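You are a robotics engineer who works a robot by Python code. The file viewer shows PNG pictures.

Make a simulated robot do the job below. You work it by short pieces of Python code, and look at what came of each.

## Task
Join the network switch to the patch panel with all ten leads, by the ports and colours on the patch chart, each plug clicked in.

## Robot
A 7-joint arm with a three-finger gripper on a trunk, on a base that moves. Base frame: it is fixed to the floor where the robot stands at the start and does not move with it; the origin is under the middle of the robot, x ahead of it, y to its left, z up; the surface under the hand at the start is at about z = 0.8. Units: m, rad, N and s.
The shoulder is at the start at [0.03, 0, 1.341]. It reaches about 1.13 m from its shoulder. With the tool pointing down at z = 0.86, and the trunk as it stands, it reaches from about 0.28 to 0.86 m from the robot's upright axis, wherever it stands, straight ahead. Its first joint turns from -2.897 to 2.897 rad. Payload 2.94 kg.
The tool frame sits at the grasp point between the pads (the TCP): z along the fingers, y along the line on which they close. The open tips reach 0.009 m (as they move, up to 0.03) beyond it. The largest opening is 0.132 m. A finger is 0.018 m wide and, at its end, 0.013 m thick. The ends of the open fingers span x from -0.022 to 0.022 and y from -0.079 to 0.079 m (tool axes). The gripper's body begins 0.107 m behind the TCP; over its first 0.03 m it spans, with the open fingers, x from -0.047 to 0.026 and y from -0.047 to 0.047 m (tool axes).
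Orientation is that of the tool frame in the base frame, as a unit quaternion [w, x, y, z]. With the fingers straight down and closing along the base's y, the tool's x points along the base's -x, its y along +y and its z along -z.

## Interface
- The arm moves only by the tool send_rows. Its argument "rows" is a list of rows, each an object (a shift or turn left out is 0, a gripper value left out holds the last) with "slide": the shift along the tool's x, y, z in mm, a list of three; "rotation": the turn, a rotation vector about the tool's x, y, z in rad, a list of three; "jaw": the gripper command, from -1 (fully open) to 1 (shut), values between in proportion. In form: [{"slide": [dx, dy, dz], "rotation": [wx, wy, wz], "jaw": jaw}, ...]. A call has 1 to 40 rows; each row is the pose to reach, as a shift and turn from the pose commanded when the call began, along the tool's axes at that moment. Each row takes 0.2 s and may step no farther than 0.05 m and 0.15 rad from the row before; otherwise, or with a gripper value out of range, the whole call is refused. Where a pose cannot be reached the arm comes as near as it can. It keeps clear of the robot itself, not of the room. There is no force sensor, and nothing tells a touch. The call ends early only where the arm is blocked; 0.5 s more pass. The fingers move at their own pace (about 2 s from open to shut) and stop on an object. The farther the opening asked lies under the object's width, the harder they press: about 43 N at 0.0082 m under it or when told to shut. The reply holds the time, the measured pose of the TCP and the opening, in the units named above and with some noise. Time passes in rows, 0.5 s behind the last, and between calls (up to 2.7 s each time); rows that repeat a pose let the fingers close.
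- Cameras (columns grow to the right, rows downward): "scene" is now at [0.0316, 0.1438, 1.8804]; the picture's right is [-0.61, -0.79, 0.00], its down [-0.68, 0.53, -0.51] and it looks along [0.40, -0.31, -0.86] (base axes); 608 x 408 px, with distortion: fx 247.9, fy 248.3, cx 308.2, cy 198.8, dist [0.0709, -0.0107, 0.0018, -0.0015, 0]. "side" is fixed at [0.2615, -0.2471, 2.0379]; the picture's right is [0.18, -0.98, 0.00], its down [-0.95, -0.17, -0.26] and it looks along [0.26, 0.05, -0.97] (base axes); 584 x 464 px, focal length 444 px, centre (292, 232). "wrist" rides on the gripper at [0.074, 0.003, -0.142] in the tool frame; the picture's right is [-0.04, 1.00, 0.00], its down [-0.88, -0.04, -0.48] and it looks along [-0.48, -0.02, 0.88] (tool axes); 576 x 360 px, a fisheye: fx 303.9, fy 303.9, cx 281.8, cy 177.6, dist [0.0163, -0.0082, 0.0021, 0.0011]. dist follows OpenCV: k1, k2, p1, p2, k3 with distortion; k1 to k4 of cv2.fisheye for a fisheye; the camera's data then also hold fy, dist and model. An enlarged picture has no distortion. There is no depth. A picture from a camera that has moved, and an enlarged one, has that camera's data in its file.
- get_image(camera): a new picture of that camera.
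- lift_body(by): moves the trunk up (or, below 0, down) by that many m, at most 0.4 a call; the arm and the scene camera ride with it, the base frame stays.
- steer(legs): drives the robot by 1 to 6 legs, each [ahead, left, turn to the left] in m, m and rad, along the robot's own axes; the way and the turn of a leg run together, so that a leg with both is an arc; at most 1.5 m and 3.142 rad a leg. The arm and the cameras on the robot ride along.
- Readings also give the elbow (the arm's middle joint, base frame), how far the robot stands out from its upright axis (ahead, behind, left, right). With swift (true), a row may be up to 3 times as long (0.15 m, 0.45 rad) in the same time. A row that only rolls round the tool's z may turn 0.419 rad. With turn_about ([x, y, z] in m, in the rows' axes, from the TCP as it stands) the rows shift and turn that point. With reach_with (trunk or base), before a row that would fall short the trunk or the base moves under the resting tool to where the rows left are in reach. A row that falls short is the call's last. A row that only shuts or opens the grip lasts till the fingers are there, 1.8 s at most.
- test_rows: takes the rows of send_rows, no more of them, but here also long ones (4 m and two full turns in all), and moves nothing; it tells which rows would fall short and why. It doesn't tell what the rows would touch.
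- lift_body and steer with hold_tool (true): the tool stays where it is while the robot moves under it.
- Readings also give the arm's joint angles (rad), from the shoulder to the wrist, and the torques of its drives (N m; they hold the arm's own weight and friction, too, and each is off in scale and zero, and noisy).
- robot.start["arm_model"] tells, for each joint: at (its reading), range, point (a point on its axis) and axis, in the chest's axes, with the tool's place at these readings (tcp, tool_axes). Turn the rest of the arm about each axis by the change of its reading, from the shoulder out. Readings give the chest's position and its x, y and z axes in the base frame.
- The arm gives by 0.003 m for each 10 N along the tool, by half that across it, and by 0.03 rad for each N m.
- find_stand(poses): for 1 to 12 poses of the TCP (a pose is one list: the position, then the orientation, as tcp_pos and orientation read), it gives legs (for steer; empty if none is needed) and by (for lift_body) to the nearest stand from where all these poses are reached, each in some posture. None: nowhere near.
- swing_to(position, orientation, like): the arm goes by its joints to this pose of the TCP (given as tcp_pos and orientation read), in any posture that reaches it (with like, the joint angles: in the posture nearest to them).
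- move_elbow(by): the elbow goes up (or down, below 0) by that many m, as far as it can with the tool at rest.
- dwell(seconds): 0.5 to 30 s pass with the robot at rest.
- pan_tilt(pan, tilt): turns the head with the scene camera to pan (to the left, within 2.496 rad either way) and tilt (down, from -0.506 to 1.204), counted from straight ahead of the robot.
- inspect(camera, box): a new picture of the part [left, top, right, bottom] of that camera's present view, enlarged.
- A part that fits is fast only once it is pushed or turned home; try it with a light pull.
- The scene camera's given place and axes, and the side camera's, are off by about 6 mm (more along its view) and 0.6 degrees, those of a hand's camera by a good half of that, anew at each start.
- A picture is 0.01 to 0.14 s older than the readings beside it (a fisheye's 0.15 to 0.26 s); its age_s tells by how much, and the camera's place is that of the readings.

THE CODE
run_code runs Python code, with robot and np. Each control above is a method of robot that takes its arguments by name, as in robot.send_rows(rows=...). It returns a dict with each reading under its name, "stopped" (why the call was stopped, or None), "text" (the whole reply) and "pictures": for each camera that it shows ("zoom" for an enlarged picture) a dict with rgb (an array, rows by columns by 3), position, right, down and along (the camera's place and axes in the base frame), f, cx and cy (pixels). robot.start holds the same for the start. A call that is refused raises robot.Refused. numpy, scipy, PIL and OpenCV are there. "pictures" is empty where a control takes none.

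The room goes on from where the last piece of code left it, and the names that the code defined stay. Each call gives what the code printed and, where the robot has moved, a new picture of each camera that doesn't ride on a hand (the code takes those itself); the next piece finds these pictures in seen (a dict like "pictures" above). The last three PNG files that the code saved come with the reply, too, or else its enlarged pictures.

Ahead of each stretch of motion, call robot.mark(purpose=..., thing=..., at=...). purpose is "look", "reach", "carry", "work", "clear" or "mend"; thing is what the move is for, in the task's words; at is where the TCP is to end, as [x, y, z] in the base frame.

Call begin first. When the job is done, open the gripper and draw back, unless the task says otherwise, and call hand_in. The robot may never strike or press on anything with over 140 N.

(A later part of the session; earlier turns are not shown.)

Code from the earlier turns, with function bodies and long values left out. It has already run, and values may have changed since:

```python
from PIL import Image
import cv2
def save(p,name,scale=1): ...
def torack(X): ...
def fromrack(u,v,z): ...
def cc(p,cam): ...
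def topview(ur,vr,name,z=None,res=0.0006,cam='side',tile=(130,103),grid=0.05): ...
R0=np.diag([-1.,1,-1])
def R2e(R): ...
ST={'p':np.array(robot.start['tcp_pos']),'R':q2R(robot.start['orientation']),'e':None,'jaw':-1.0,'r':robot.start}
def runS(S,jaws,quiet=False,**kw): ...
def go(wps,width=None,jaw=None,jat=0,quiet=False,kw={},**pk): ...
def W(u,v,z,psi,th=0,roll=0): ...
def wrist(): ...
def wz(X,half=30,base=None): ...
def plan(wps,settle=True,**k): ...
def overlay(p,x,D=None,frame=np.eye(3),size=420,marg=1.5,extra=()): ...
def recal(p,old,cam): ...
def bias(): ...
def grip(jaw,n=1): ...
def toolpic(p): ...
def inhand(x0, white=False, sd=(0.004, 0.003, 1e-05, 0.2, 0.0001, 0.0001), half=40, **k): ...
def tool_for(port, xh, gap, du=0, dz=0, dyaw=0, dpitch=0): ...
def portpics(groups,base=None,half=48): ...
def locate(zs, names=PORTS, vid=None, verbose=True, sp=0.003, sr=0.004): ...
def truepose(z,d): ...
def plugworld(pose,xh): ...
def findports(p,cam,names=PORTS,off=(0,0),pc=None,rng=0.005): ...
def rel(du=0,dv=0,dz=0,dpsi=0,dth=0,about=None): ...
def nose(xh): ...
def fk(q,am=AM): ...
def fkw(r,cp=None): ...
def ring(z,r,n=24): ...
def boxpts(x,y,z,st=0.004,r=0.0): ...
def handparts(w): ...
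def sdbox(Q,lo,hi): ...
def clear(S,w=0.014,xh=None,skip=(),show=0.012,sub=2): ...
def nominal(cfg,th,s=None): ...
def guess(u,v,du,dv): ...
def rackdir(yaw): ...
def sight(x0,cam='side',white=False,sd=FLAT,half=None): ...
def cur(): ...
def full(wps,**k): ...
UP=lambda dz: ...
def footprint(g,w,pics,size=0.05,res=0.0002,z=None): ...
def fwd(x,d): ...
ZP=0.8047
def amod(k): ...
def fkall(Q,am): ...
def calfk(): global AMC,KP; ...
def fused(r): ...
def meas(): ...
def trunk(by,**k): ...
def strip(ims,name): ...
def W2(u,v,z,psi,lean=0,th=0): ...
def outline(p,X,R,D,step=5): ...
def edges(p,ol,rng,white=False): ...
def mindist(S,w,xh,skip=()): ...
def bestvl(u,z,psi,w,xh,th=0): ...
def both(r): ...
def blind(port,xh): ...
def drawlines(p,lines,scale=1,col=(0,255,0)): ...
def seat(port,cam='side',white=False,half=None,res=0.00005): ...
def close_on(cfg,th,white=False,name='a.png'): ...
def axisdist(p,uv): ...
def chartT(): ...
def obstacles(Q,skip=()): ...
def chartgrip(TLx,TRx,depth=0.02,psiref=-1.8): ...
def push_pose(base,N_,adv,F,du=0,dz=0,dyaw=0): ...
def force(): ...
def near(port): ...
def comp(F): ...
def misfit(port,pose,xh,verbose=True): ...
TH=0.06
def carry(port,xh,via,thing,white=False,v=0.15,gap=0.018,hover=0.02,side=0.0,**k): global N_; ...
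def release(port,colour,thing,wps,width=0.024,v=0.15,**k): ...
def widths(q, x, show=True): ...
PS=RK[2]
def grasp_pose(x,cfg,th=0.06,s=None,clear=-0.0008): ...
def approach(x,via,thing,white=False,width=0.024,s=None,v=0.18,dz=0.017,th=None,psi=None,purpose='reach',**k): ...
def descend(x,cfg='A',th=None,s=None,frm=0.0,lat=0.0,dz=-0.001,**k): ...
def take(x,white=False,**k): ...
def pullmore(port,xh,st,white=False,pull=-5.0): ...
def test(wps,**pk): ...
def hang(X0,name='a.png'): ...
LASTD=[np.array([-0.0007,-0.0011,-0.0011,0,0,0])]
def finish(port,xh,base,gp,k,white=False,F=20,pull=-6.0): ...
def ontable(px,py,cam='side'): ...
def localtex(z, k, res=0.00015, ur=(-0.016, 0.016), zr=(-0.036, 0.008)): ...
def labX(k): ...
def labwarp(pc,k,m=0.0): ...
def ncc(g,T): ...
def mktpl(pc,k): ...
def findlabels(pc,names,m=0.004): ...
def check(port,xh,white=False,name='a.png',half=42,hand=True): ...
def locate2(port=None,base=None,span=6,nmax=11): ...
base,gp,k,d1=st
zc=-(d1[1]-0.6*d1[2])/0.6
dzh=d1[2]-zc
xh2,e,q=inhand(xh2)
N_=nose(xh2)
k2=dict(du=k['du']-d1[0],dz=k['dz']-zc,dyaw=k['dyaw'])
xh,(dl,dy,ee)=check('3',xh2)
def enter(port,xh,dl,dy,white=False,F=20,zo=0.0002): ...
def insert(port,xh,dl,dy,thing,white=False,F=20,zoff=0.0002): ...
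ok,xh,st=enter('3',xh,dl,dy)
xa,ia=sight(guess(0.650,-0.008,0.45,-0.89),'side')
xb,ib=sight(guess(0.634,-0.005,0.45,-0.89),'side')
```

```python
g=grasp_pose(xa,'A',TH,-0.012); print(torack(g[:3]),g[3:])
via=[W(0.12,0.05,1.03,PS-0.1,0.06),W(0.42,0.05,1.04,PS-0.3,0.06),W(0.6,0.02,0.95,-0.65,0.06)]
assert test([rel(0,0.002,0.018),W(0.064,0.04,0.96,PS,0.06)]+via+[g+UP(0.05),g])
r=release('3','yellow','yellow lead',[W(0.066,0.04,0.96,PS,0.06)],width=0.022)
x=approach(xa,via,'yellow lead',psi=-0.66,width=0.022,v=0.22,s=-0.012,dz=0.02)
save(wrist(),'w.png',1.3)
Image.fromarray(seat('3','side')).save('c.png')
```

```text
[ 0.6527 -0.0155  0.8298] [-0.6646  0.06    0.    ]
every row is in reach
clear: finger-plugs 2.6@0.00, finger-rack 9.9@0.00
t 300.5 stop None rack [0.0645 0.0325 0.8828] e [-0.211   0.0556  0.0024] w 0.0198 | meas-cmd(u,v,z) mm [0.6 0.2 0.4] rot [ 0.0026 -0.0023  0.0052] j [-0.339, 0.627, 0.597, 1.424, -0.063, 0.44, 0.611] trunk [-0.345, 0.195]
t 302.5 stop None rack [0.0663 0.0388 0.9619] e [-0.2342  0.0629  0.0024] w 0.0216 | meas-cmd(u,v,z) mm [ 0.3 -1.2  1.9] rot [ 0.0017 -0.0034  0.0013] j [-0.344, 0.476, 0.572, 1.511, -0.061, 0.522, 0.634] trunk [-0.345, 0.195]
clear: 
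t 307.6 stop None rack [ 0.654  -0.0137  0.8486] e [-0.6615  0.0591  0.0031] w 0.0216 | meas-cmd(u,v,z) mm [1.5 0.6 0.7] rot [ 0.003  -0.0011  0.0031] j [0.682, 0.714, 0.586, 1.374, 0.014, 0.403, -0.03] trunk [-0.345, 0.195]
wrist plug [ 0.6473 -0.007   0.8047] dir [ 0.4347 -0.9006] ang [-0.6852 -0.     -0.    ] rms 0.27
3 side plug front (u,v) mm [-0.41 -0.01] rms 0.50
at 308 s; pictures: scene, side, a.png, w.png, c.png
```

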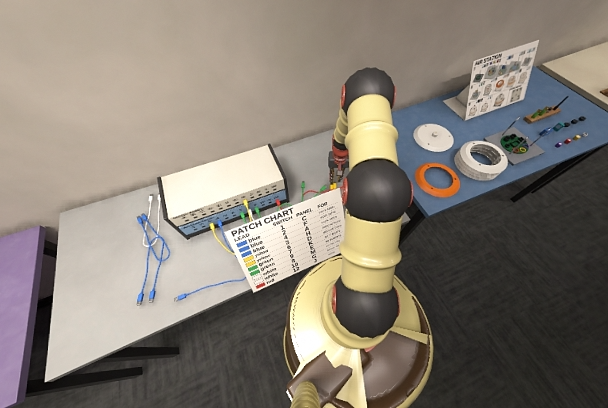

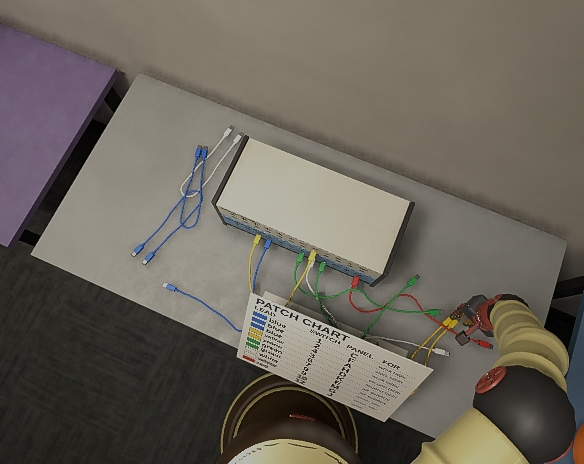

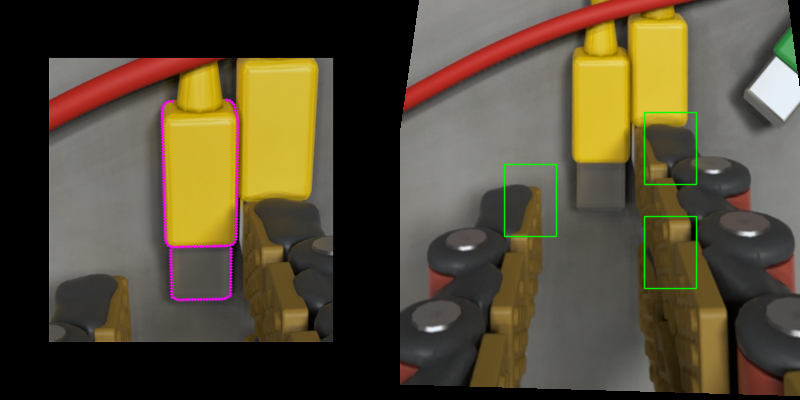

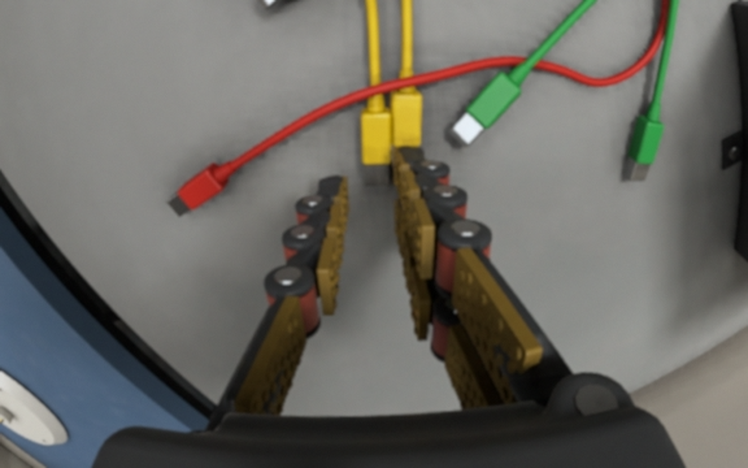

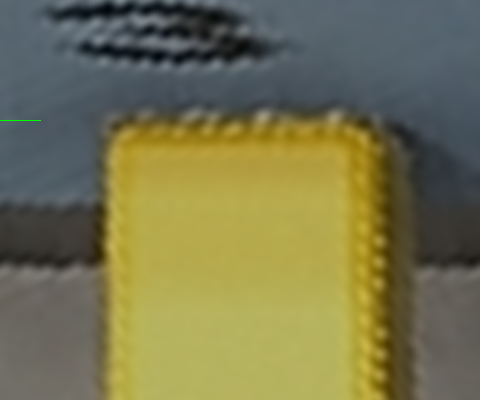

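```python
def swung(x,ang,L,side=0.0):
    d=np.array([np.cos(x[3]),np.sin(x[3]),0]); P=x[:3]-d*L; y=x.copy(); y[3]+=ang
    d2=np.array([np.cos(y[3]),np.sin(y[3]),0]); y[:3]=P+d2*L+np.array([d2[1],-d2[0],0])*side; return y
b=bias(); b[3:]=0; h=UP(0.0018)-b
G=lambda y,s:grasp_pose(y,'A',TH,s)+h
wps=[G(x,-0.031)+UP(0.012),G(x,-0.031),G(x,-0.021),G(swung(x,0,0.07,0.004),-0.023),G(swung(x,-0.12,0.07,0.005),-0.022),G(swung(x,-0.27,0.07,0.0055),-0.019),G(swung(x,-0.27,0.07,0.001),-0.019)]
robot.mark(purpose='work',thing='yellow lead',at=[float(v) for v in wps[-1][:3]])
r=go(wps,v=0.05,rad=0.003)
save(wrist(),'w.png',1.3)
x2,im=sight(swung(x,-0.25,0.07),'wrist',half=50); g=grasp_pose(x2,'A',TH)
strip([im,footprint(g,0.022,[cc(wrist(),'wrist'),cc(wz([x2[:3]],75),'wrist')],res=0.00025)],'a.png')
```

```text
t 310.0 stop None rack [ 0.6754 -0.0092  0.8311] e [-0.9509  0.054   0.0062] w 0.0216 | meas-cmd(u,v,z) mm [1.6 0.4 0.1] rot [ 0.0085 -0.0016  0.0043] j [0.71, 0.757, 0.585, 1.337, -0.017, 0.403, 0.262] trunk [-0.345, 0.195]
wrist plug [0.6585 0.0038 0.8047] dir [ 0.5905 -0.807 ] ang [-0.8672 -0.     -0.    ] rms 0.30
at 310 s; pictures: scene, side, w.png, a.png
```

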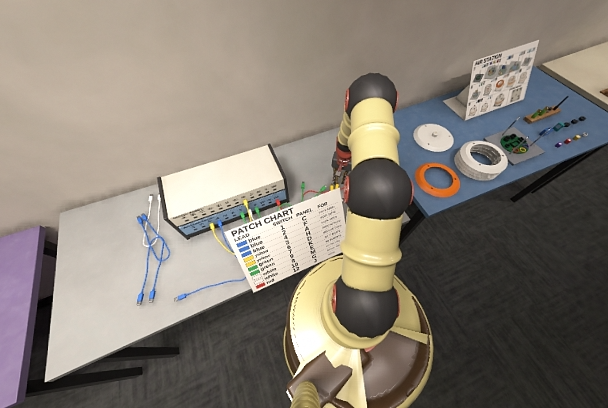

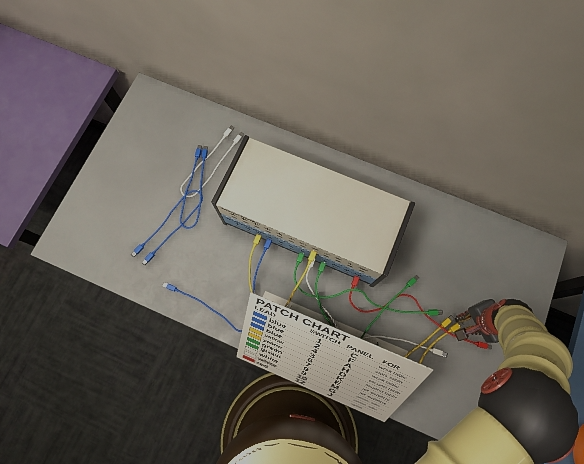

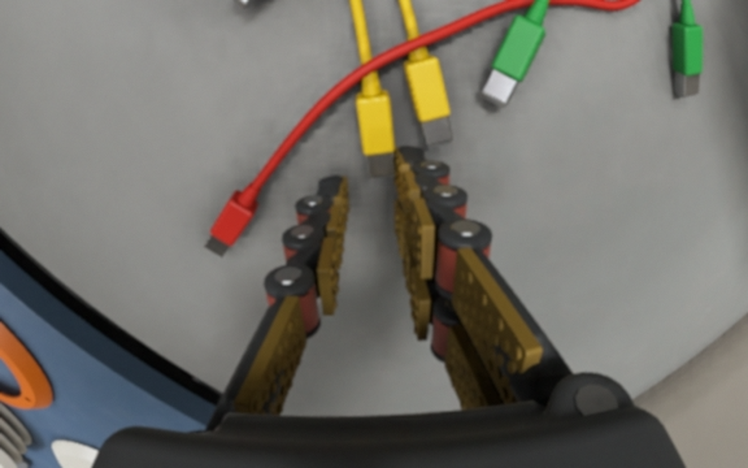

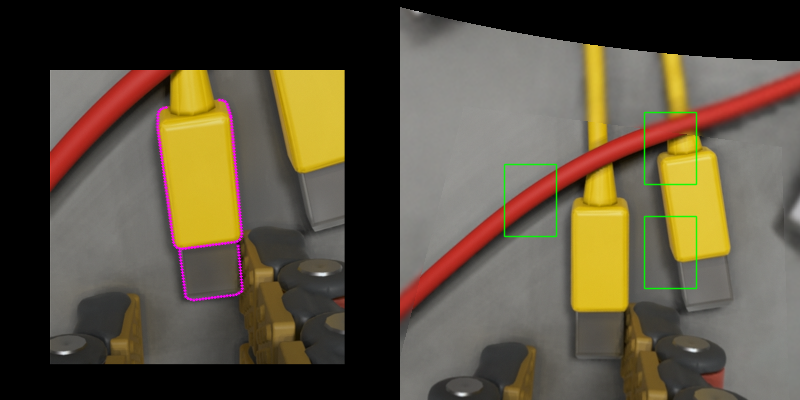

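```python
b=bias(); b[3:]=0; h=UP(0.0014)-b
y1=swung(x2,-0.08,0.07); y2=swung(x2,-0.13,0.07)
wps=[G(swung(x2,-0.06,0.07,0.0035),-0.008),G(swung(x2,-0.11,0.07,0.0035),0.012),G(swung(x2,-0.12,0.07,0.002),0.0255)]
robot.mark(purpose='reach',thing='yellow lead',at=[float(v) for v in wps[-1][:3]])
r=go(wps,v=0.05,rad=0.005)
save(wrist(),'w.png',1.3)
x3,im=sight(swung(x2,-0.10,0.07),'wrist',half=50); g=grasp_pose(x3,'A',TH); print('grasp minus here',np.round(torack(g[:3])-torack(meas()[0]),4),g[3]-ST['e'][0])
strip([im,footprint(g,0.022,[cc(wrist(),'wrist'),cc(wz([x3[:3]],75),'wrist')],res=0.00025)],'a.png')
```

```text
t 312.0 stop None rack [0.6476 0.0292 0.8318] e [-0.9834  0.0618  0.0076] w 0.0216 | meas-cmd(u,v,z) mm [ 1.2 -0.6  0.8] rot [ 0.0028 -0.0073  0.0038] j [0.698, 0.67, 0.649, 1.452, -0.031, 0.305, 0.319] trunk [-0.345, 0.195]
wrist plug [0.6563 0.0131 0.8047] dir [ 0.6006 -0.7996] ang [-0.8797 -0.     -0.    ] rms 0.43
grasp minus here [-0.0076  0.0055 -0.002 ] 0.1074596614026998
at 312 s; pictures: scene, side, w.png, a.png
```

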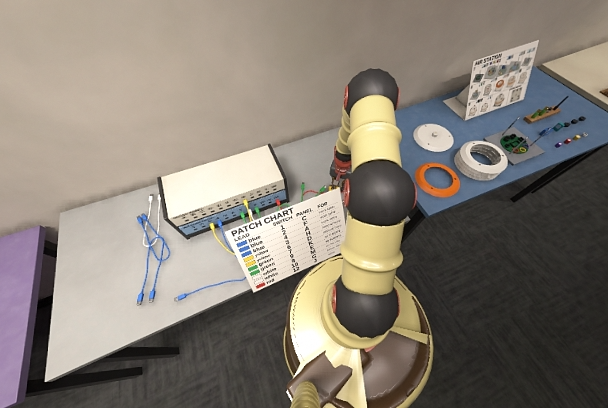

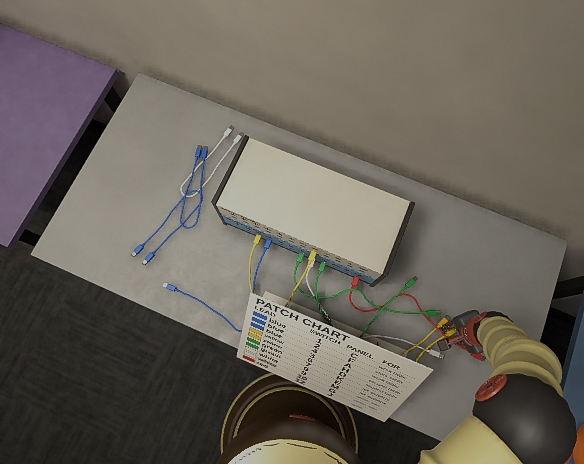

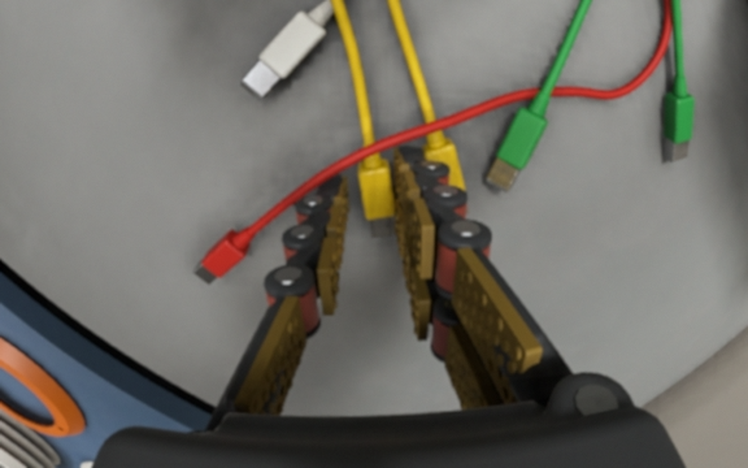

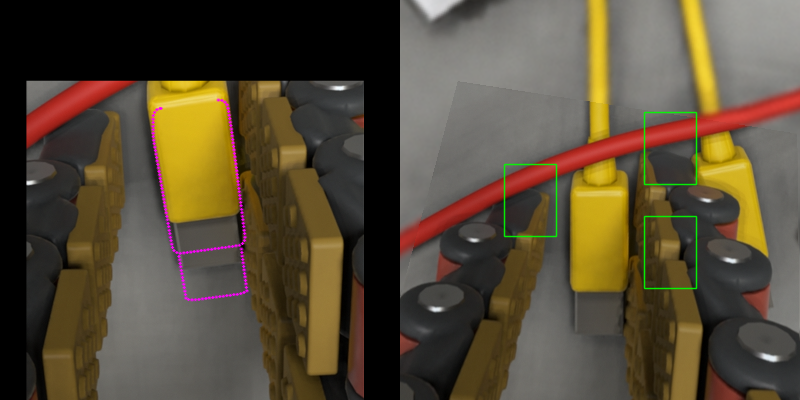

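```python
x3[:3]-=0.0068*np.array([np.cos(x3[3]),np.sin(x3[3]),0])
x3,im0=sight(x3,'wrist',half=50); g=grasp_pose(x3,'A',TH); print('grasp minus here',np.round(torack(g[:3])-torack(meas()[0]),4),g[3]-ST['e'][0])
b=bias(); b[3:]=0; h=UP(0.0012)-b
wps=[G(swung(x3,-0.03,0.025,0.001),0.029)]
r=go(wps,v=0.04)
x4,im=sight(swung(x3,0,0.07),'wrist',half=55); g=grasp_pose(x4,'A',TH); print('grasp minus here',np.round(torack(g[:3])-torack(meas()[0]),4),g[3]-ST['e'][0])
save(wrist(),'w.png',1.3)
strip([im0,im,footprint(g,0.022,[cc(wrist(),'wrist'),cc(wz([x4[:3]],75),'wrist')],res=0.00025)],'a.png')
```

```text
wrist plug [0.6523 0.0183 0.8047] dir [ 0.6038 -0.7972] ang [-0.8837 -0.     -0.    ] rms 0.34
grasp minus here [-0.0116  0.0107 -0.002 ] 0.10345451600839373
t 313.9 stop None rack [0.6341 0.0434 0.8301] e [-0.9123  0.0585  0.0059] w 0.0216 | meas-cmd(u,v,z) mm [ 0.8 -0.4 -0.1] rot [ 0.0048 -0.0038  0.0015] j [0.689, 0.642, 0.67, 1.492, -0.023, 0.274, 0.25] trunk [-0.345, 0.195]
wrist plug [0.6514 0.0203 0.8047] dir [ 0.6028 -0.7979] ang [-0.8825 -0.     -0.    ] rms 0.31
grasp minus here [ 0.001  -0.0015 -0.0003] 0.03125252127375089
at 314 s; pictures: scene, side, w.png, a.png
```

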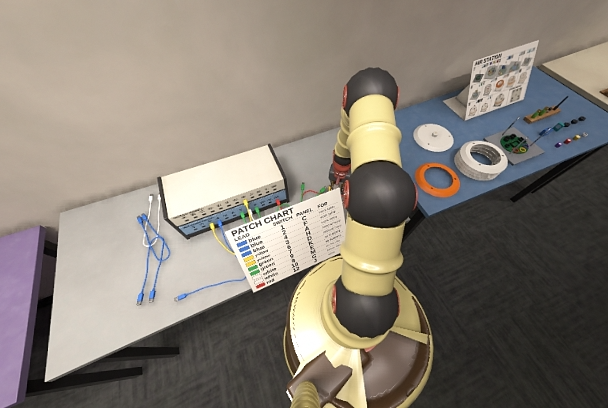

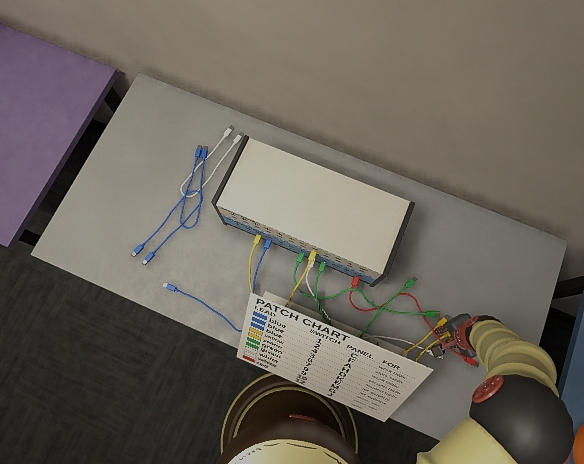

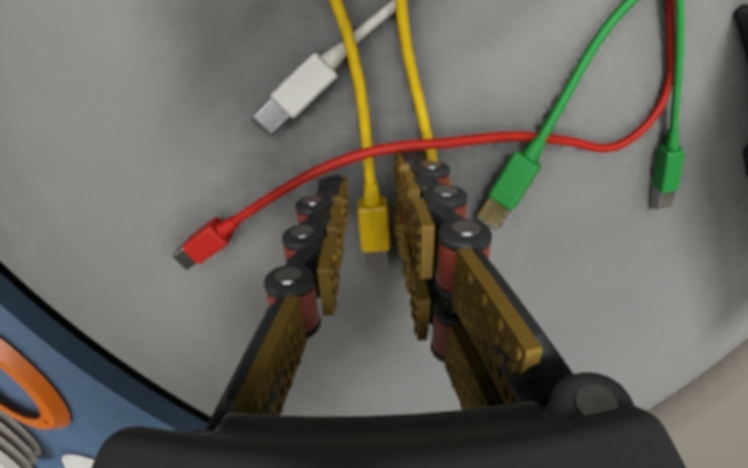

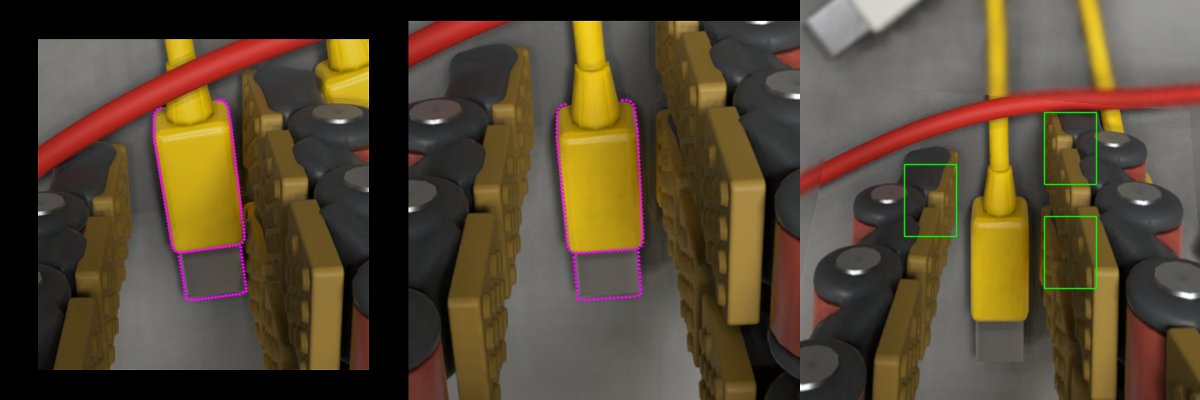

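```python
def held(white=False,s=None,name='a.png'):
    tp,tR=meas(); e_=R2e(tR); x0=nominal('A',TH,s); x0[4]=-(abs(e_[1])+TH)/2
    zr=(tp[2]+0.0009-ZP)/np.cos(TH)+abs(x0[0])*np.tan(TH); x0[2]=zr
    xh,e,q=inhand(x0,white=white,rngs=(3,2,1.2,.8,.5),half=48)
    xf,e2,_=inhand(xh,white=white,sd=(.004,.003,.003,.2,1e-4,1e-4),rngs=(1.5,1,.7,.5))
    zz=np.clip(0.4*zr+0.3*(xf[2]+0.0006)+0.3*0.0277,0.0272,0.031); x1=xh.copy(); x1[0]-=0.55*(zz-xh[2]); x1[2]=zz
    x1,e,q=inhand(x1,white=white,half=48)
    print('in hand',x1,'rms %.2f'%e,'z by readings %.4f z-free %.4f'%(zr,xf[2]),'w',ST['r']['grip_width'],'tq',ST['r']['joint torques'][:4])
    strip([overlay(q,x1,frame=R0,size=450,marg=1.4),cv2.resize(q['rgb'].astype(np.uint8),(450,450))],name)
    return x1
def take(x,white=False,frm=0.0,lat=0.0,dz=-0.0015,s=None,direct=False):
    g=grasp_pose(x,'A',TH,s); b=bias(); b[3:]*=0.5; g=g-b+UP(dz)
    off=fwd(x,frm)+np.r_[-np.sin(x[3])*lat,np.cos(x[3])*lat,0,0,0,0]
    wps=[g] if direct else [g+off+UP(0.009),g+off+UP(0.002),g+UP(0.0015),g] if (frm or lat) else [g+UP(0.007),g]
    S=plan(wps,v=0.05,rad=0.003); r=runS(np.vstack([S,S[-1:]]),[ST['jaw']]*len(S)+[1.0])
    return held(white,s)
x4b=swung(x4,-0.015,0.025)
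xh=take(x4b,direct=True,dz=-0.0012,s=0.0265)
```

```text
t 315.8 stop None rack [0.6349 0.042  0.829 ] e [-0.8973  0.0596  0.0038] w 0.0141 | meas-cmd(u,v,z) mm [ 1.2 -1.   0.3] rot [ 0.0051 -0.0046  0.0009] j [0.689, 0.646, 0.668, 1.489, -0.028, 0.274, 0.239] trunk [-0.345, 0.195]
in hand [-0.0265 -0.0003  0.0272 -0.0154 -0.0598  0.    ] rms 0.25 z by readings 0.0268 z-free 0.0264 w 0.0141 tq [-0.33, -20.46, -25.82, -6.18]
at 316 s; pictures: scene, side, a.png
```

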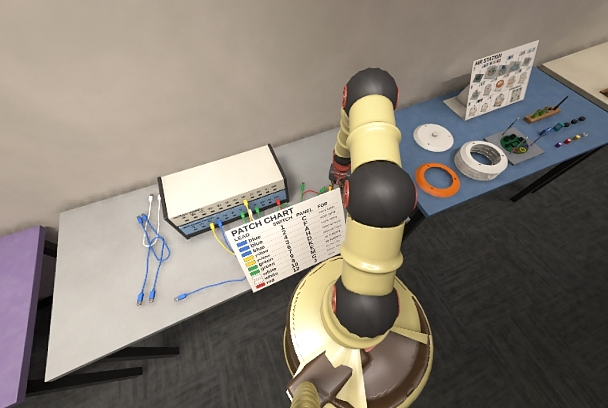

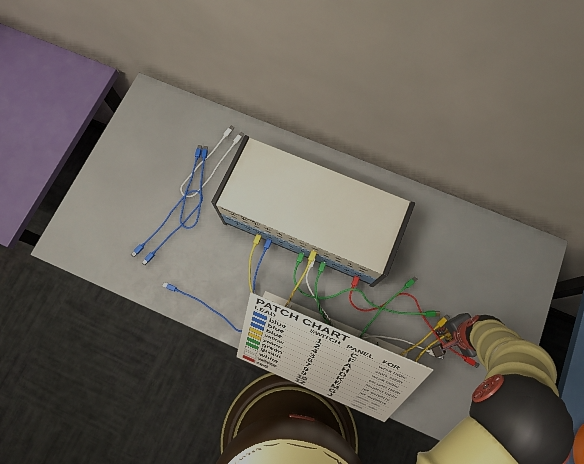

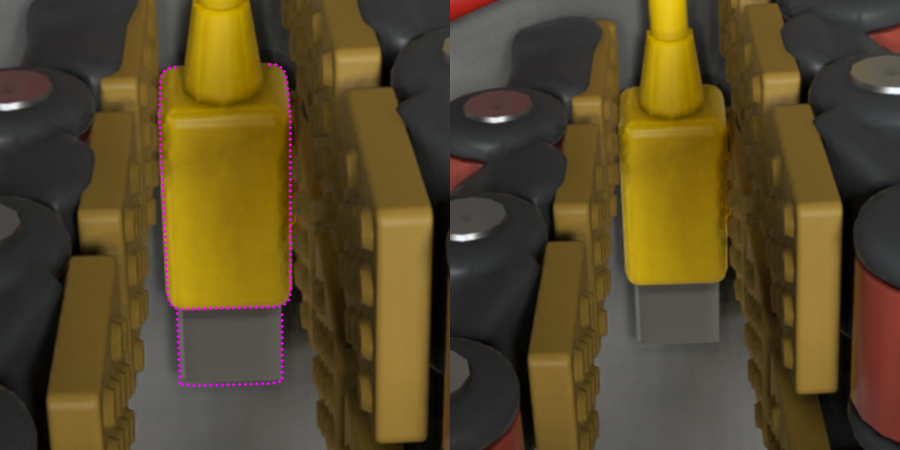

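```python
PSIREF=PS; g6=tool_for('6',xh,0.018)
wps=[rel(0.008,-0.008,0.012),W(0.685,0.005,0.85,-1.1,0.06),W(0.76,0.005,0.862,-1.45,0.06),W(0.825,0.04,0.872,-1.7,0.06),W(0.84,0.085,0.895,-1.85,0.06)]
assert test(wps)
robot.mark(purpose='carry',thing='yellow lead',at=[float(v) for v in g6[:3]])
r=go(wps,v=0.1)
save(wrist(),'w.png',1.3)
_=topview((0.40,0.87),(-0.14,0.28),'t.png',res=0.0005)
```

```text
every row is in reach
t 319.4 stop None rack [0.8407 0.0849 0.8927] e [-1.8502  0.0567  0.0024] w 0.0141 | meas-cmd(u,v,z) mm [ 0.7 -0.1 -2.3] rot [ 0.0025 -0.0032 -0.0002] j [0.998, 0.688, 0.55, 1.328, -0.079, 0.534, 0.922] trunk [-0.345, 0.195]
at 319 s; pictures: scene, side, w.png, t.png
```

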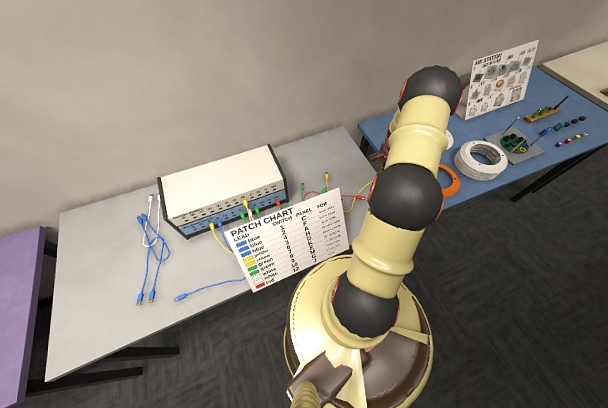

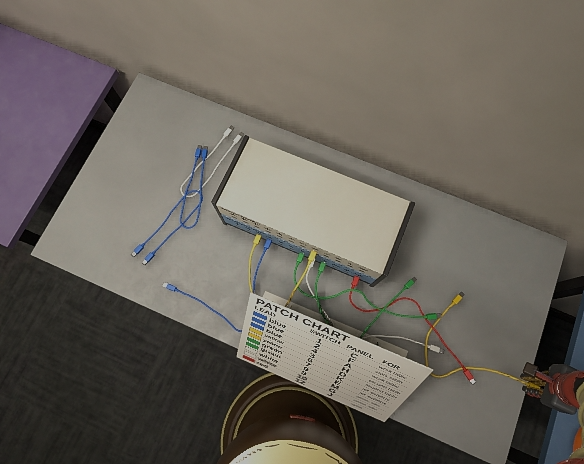

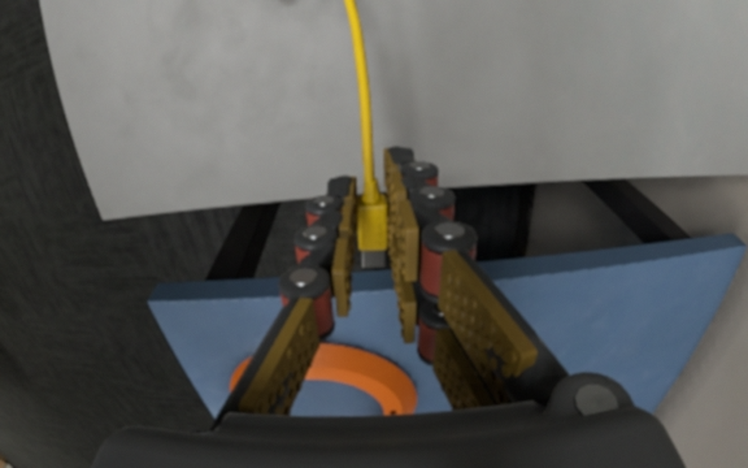

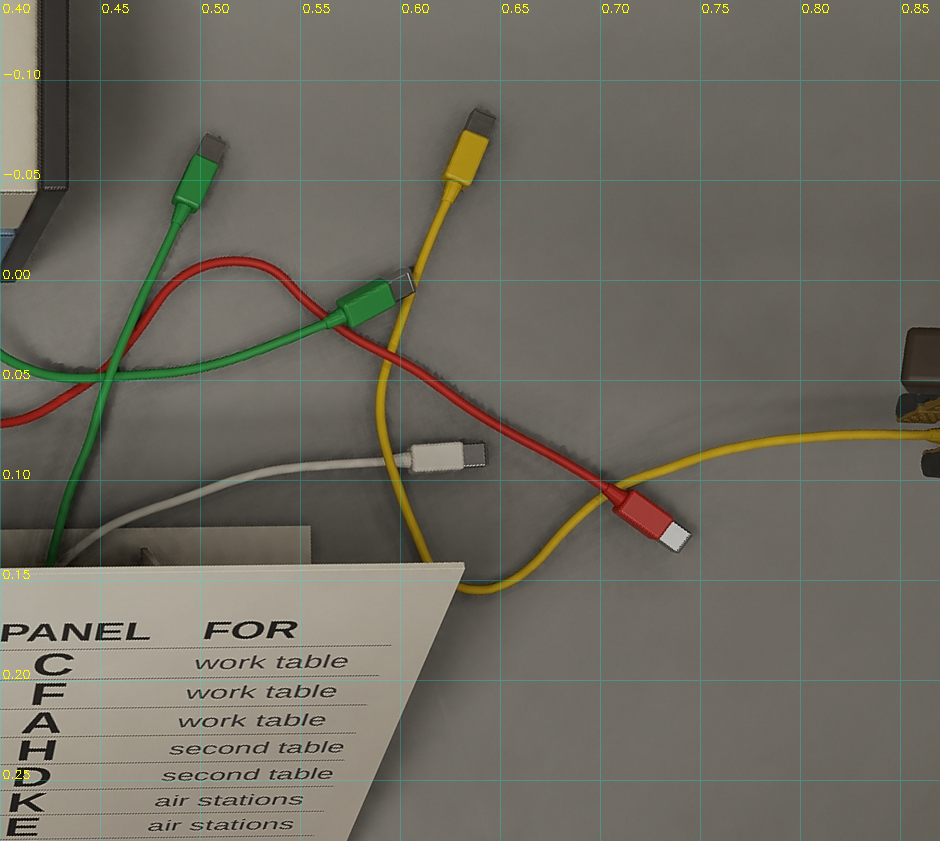

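```python
wps=[W(0.83,0.03,0.89,-1.5,0.06),W(0.81,-0.05,0.89,-1.0,0.06),W(0.77,-0.135,0.91,-0.7,0.06),W(0.735,-0.205,0.98,-0.55,0.06)]
assert test(wps)
r=go(wps,v=0.11)
_=topview((0.40,0.87),(-0.28,0.2),'t.png',res=0.00055)
```

```text
every row is in reach
t 324.0 stop None rack [ 0.7353 -0.206   0.9791] e [-0.5523  0.0571  0.0003] w 0.0141 | meas-cmd(u,v,z) mm [ 0.3 -1.  -0.9] rot [ 0.0018  0.0023 -0.0023] j [0.674, 1.058, 0.22, 0.798, 0.01, 1.004, -0.124] trunk [-0.345, 0.195]
at 324 s; pictures: scene, side, t.png
```

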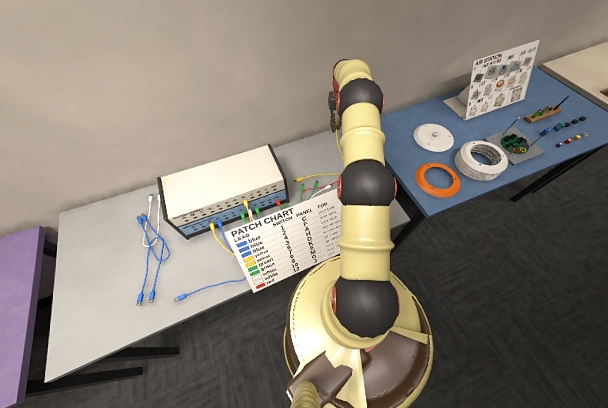

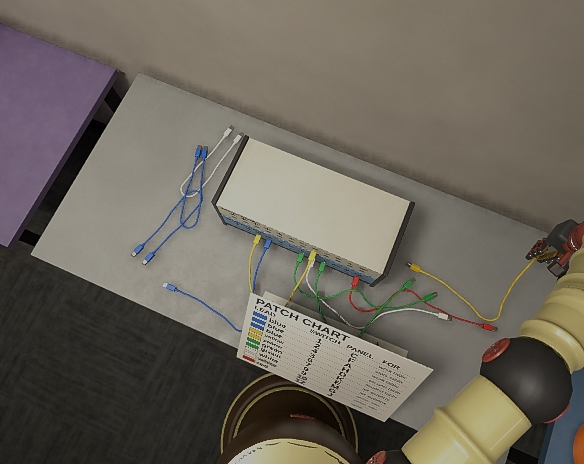

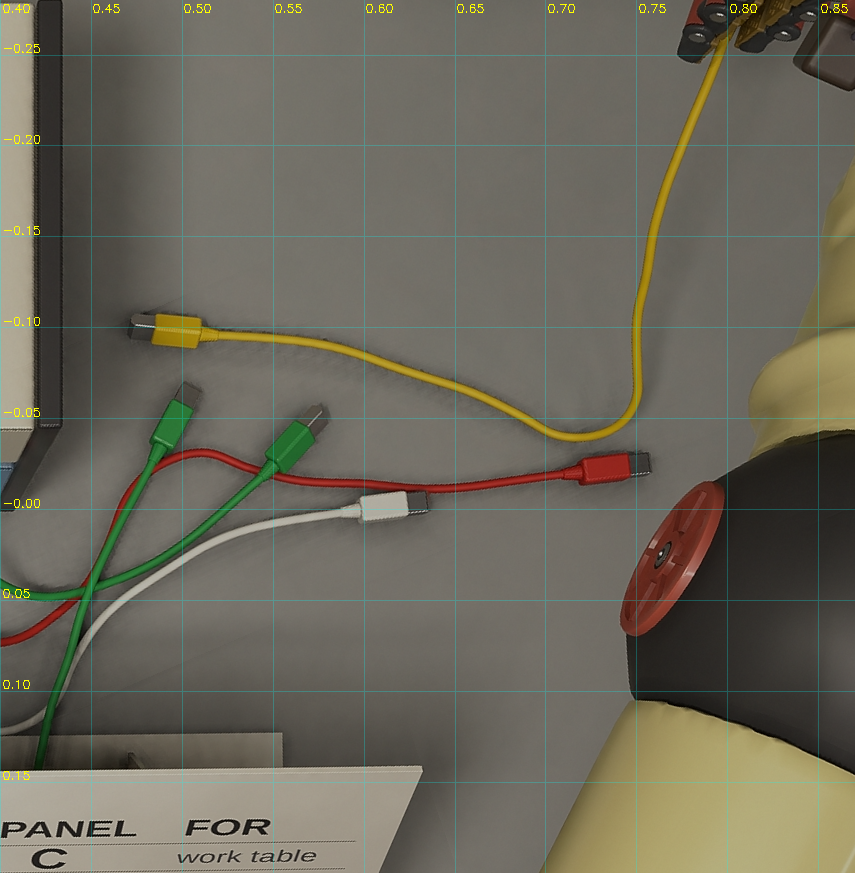

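```python
wps=[W(0.68,-0.17,1.12,-0.8,0.06),W(0.62,-0.12,1.32,-1.2,0.06),W(0.56,-0.06,1.50,-1.5,0.06),W(0.32,0.0,1.55,-1.56,0.06),W(0.06,0.07,1.54,-1.56,0.06),W(-0.045,0.125,1.45,-1.56,0.06),W(-0.075,0.14,1.315,-1.56,0.06)]
test(wps)
wps2=[W(0.68,-0.17,1.12,-0.8,0.06),W2(0.62,-0.12,1.32,-1.2,0.15,0.06),W2(0.56,-0.06,1.50,-1.5,0.35,0.06),W2(0.32,0.0,1.55,-1.56,0.4,0.06),W2(0.06,0.07,1.54,-1.56,0.35,0.06),W2(-0.045,0.125,1.45,-1.56,0.15,0.06),W(-0.075,0.14,1.315,-1.56,0.06)]
test(wps2)
```

```text
every row is in reach
would fall short: row 12, 13, 14, 15, 16, 17, 18, 19, 20, 21, 22, 23 (row 12: joint 6 at its end (1 is at the shoulder); short by 0.018 m and 0.035 rad; another posture of the arm reaches the last pose; with reach_with the robot looks for a place from which the rows are in reach)
at 324 s; pictures: scene, side
```

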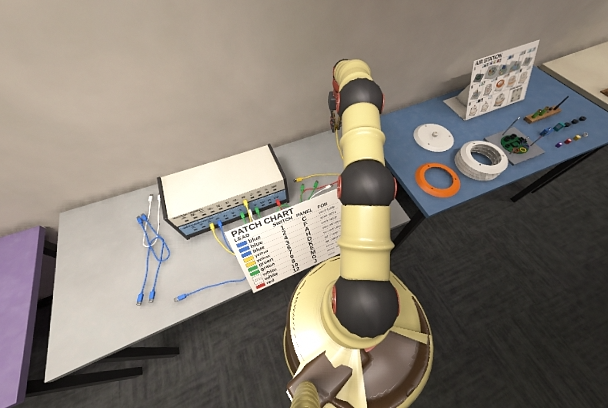

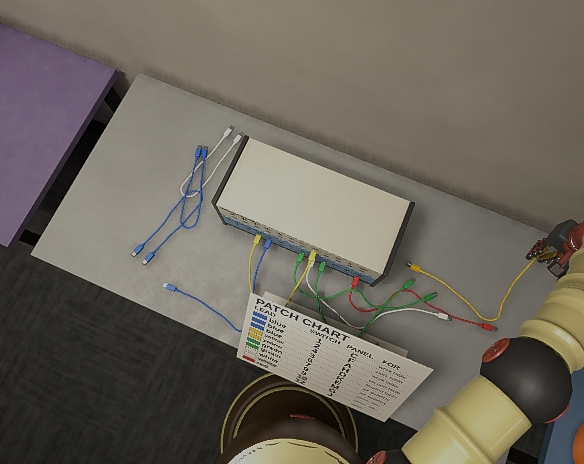

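```python
wps=[W(0.69,-0.19,1.10,-0.8,0.06),W(0.63,-0.155,1.30,-1.25,0.06),W(0.585,-0.09,1.42,-1.5,0.06),W(0.54,-0.04,1.52,-1.56,0.06),W(0.32,0.01,1.55,-1.56,0.06),W(0.06,0.08,1.54,-1.56,0.06),W(-0.045,0.125,1.45,-1.56,0.06),W(-0.075,0.135,1.315,-1.56,0.06)]
assert test(wps)
r=go(wps,v=0.17,rad=0.07,ramp=1.0)
P=hang(fromrack(-0.125,0.15,0.85))
```

```text
every row is in reach
t 335.9 stop None rack [-0.0729  0.1355  1.3174] e [-1.5594  0.0599 -0.0007] w 0.0141 | meas-cmd(u,v,z) mm [2.1 0.5 2.4] rot [0.0001 0.0007 0.0006] j [-0.628, 0.298, 0.216, 1.351, -0.049, 1.306, 2.204] trunk [-0.345, 0.195]
at 338 s; pictures: scene, side, a.png
```

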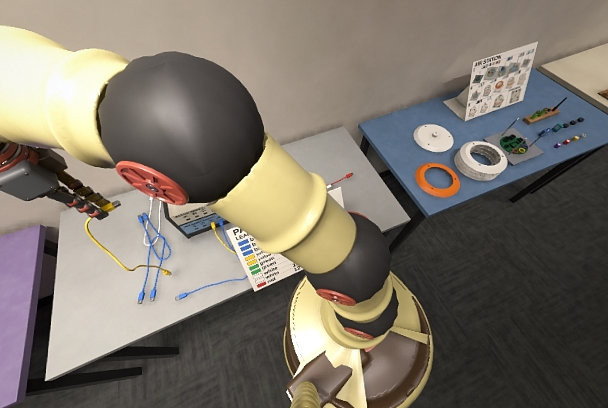

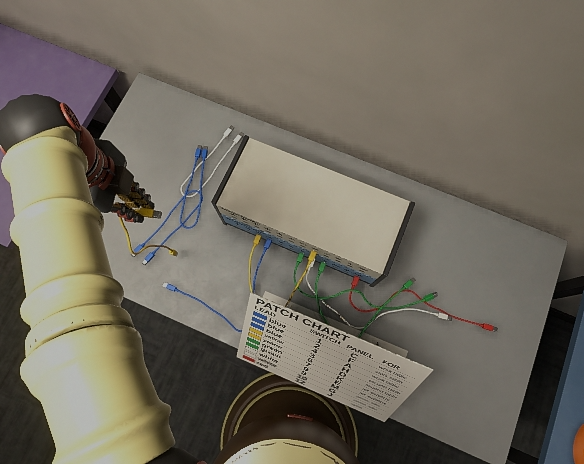

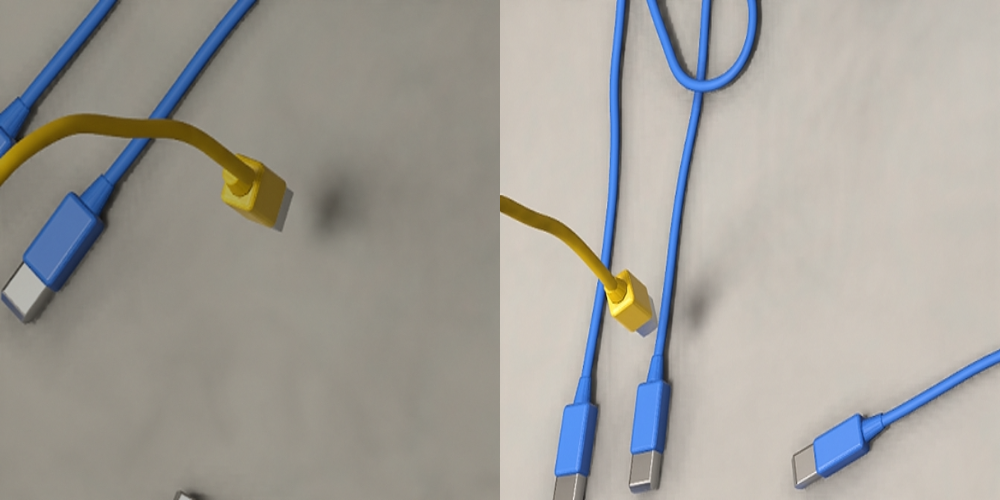

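```python
via=[W(-0.062,0.137,1.275,-1.55,0.06),W(0.0,0.125,1.19,-1.5,0.06),W(0.065,0.10,1.09,-1.35,0.06),W(0.115,0.078,1.0,PS-0.75,0.06),W(0.148,0.056,0.935,PS-0.2,0.06)]
PSIREF=PS; g6=tool_for('6',xh,0.018); c=clear(full(via+[g6+UP(0.02),g6],rad=0.02)[2:],xh=xh,show=0.03); assert test(via+[g6+UP(0.02),g6])
xh,(dl,dy,ee)=carry('6',xh,via,'yellow lead',v=0.13,hover=0.018)
```

```text
clear: plug-rack 6.0@0.89, finger-plugs 8.0@0.89, box-rack 10.8@1.00, cam-chart 13.7@0.81, plug-plugs 18.4@0.89, finger-rack 22.5@0.89, body-rack 26.3@1.00
every row is in reach
clear: plug-rack 6.0@1.00, finger-plugs 8.0@0.94, box-rack 10.6@1.00, cam-chart 10.8@0.83
t 346.9 stop None rack [0.1597 0.0447 0.8816] e [-0.2229  0.0622  0.0051] w 0.0141 | meas-cmd(u,v,z) mm [ 0.7 -1.2  2.3] rot [ 0.0054 -0.0037 -0.0027] j [-0.202, 0.539, 0.634, 1.59, -0.063, 0.314, 0.489] trunk [-0.345, 0.195]
marks 6' 8' 3' 2 2' 10' B b' K k' 1 1' rms 0.3 d [-0.6 -1.  -1.  -2.9  0.5 -0.2] | hand [-0.0268 -0.0007  0.0272 -0.0356] F -0.2 w 0.0141
nose vs 6 (u,v,z) mm [ 0.81  6.11 -0.24] seat 6.26 yaw -0.023 pitch -0.001 roll 0.007
at 347 s; pictures: scene, side, w.png, a.png
```

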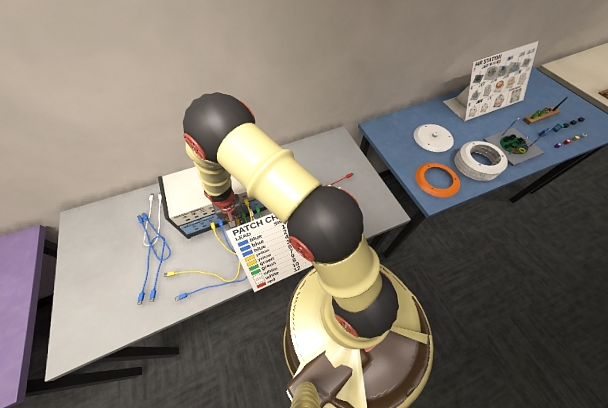

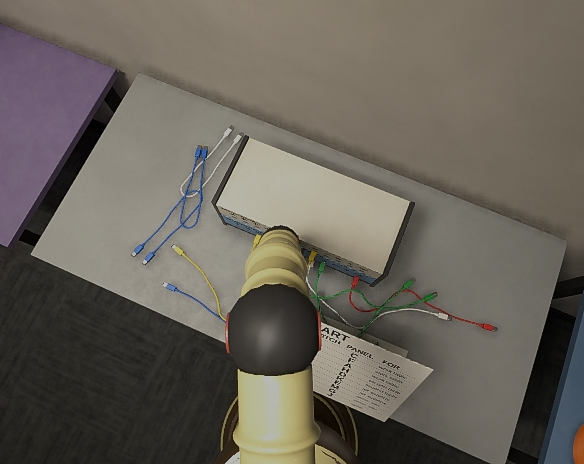

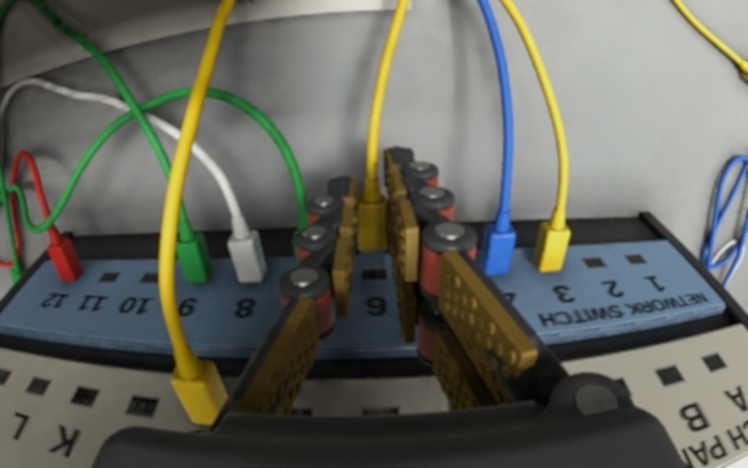

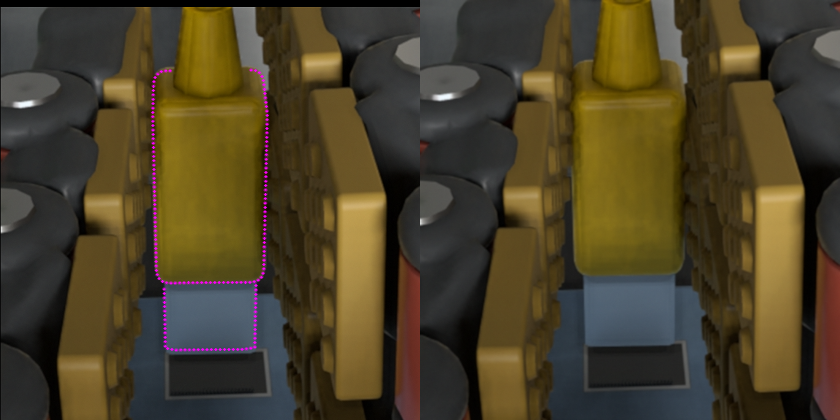

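```python
ok,xh,st=insert('6',xh,dl,dy,'yellow lead',zoff=0.0003)
```

```text
marks 6' 8' 3' 2 2' 10 10' B b' K k' 1 1' rms 0.3 d [-0.3 -0.3 -0.4 -0.6  0.4 -1.5] | hand [-0.0268 -0.0007  0.0272 -0.0344] F 0.4 w 0.0141
nose vs 6 (u,v,z) mm [ 0.42  2.84 -0.27] seat 3.00 yaw 0.000 pitch -0.003 roll 0.005
marks 6' 8' 3' J 2 2' 10' B b' rms 0.3 d [ 0.3 -0.2 -0.8 -0.8  0.7 -1.4] | hand [-0.0268 -0.0007  0.0272 -0.037 ] F 2.0 w 0.0141
nose vs 6 (u,v,z) mm [ 0.33 -4.44 -0.32] seat -4.25 yaw -0.002 pitch -0.006 roll 0.005
marks 4' 8' 3' C J 2 2' 10' B b' rms 0.4 d [ 0.4 -0.5 -0.3  1.6 -1.2 -0.2] | hand [-0.0267 -0.0008  0.0272 -0.0387] F 18.6 w 0.0141
nose vs 6 (u,v,z) mm [  0.37 -11.88  -0.41] seat -11.63 yaw 0.001 pitch 0.002 roll 0.004
marks 4' 8' 3' C J 2 2' 10' B b' rms 0.4 d [-1.  -0.7 -0.1  5.1 -2.9 -0.1] | hand [-0.0267 -0.0008  0.0272 -0.0399] F -1.7 w 0.0141
nose vs 6 (u,v,z) mm [  0.44 -11.82  -0.44] seat -11.56 yaw -0.005 pitch -0.003 roll 0.001
HELD pull -5.7
at 352 s; pictures: scene, side, a.png, b.png
```

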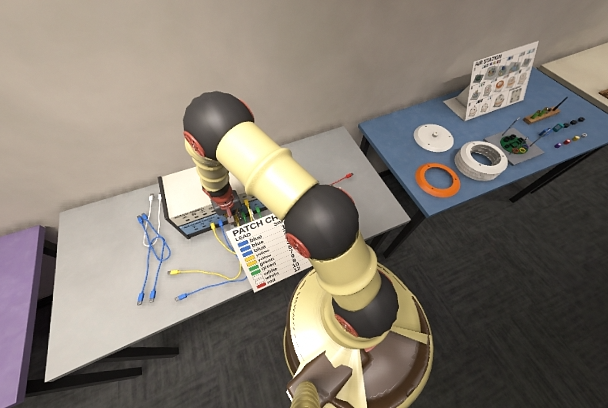

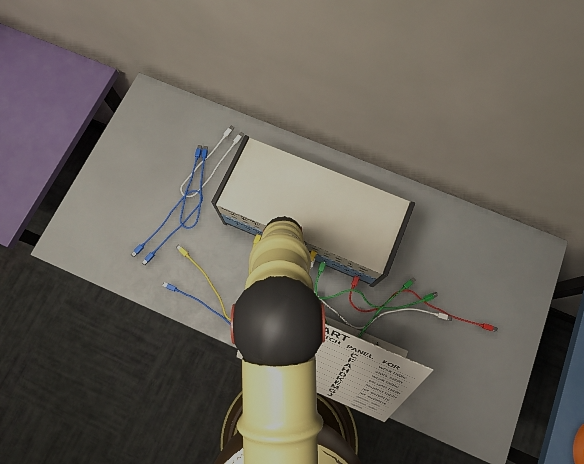

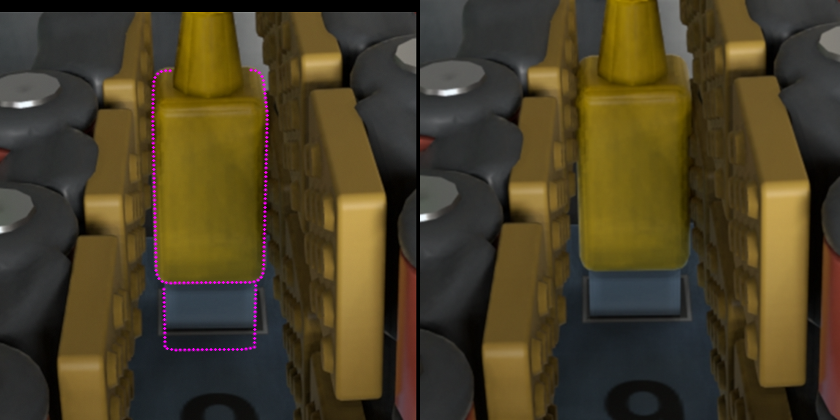

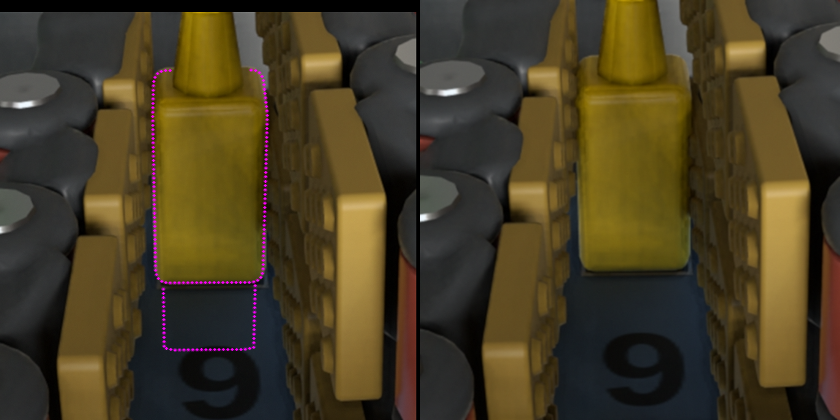

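```python
_=topview((-0.3,0.2),(-0.05,0.32),'t.png',res=0.0006)
```

```text
at 352 s; pictures: t.png
```

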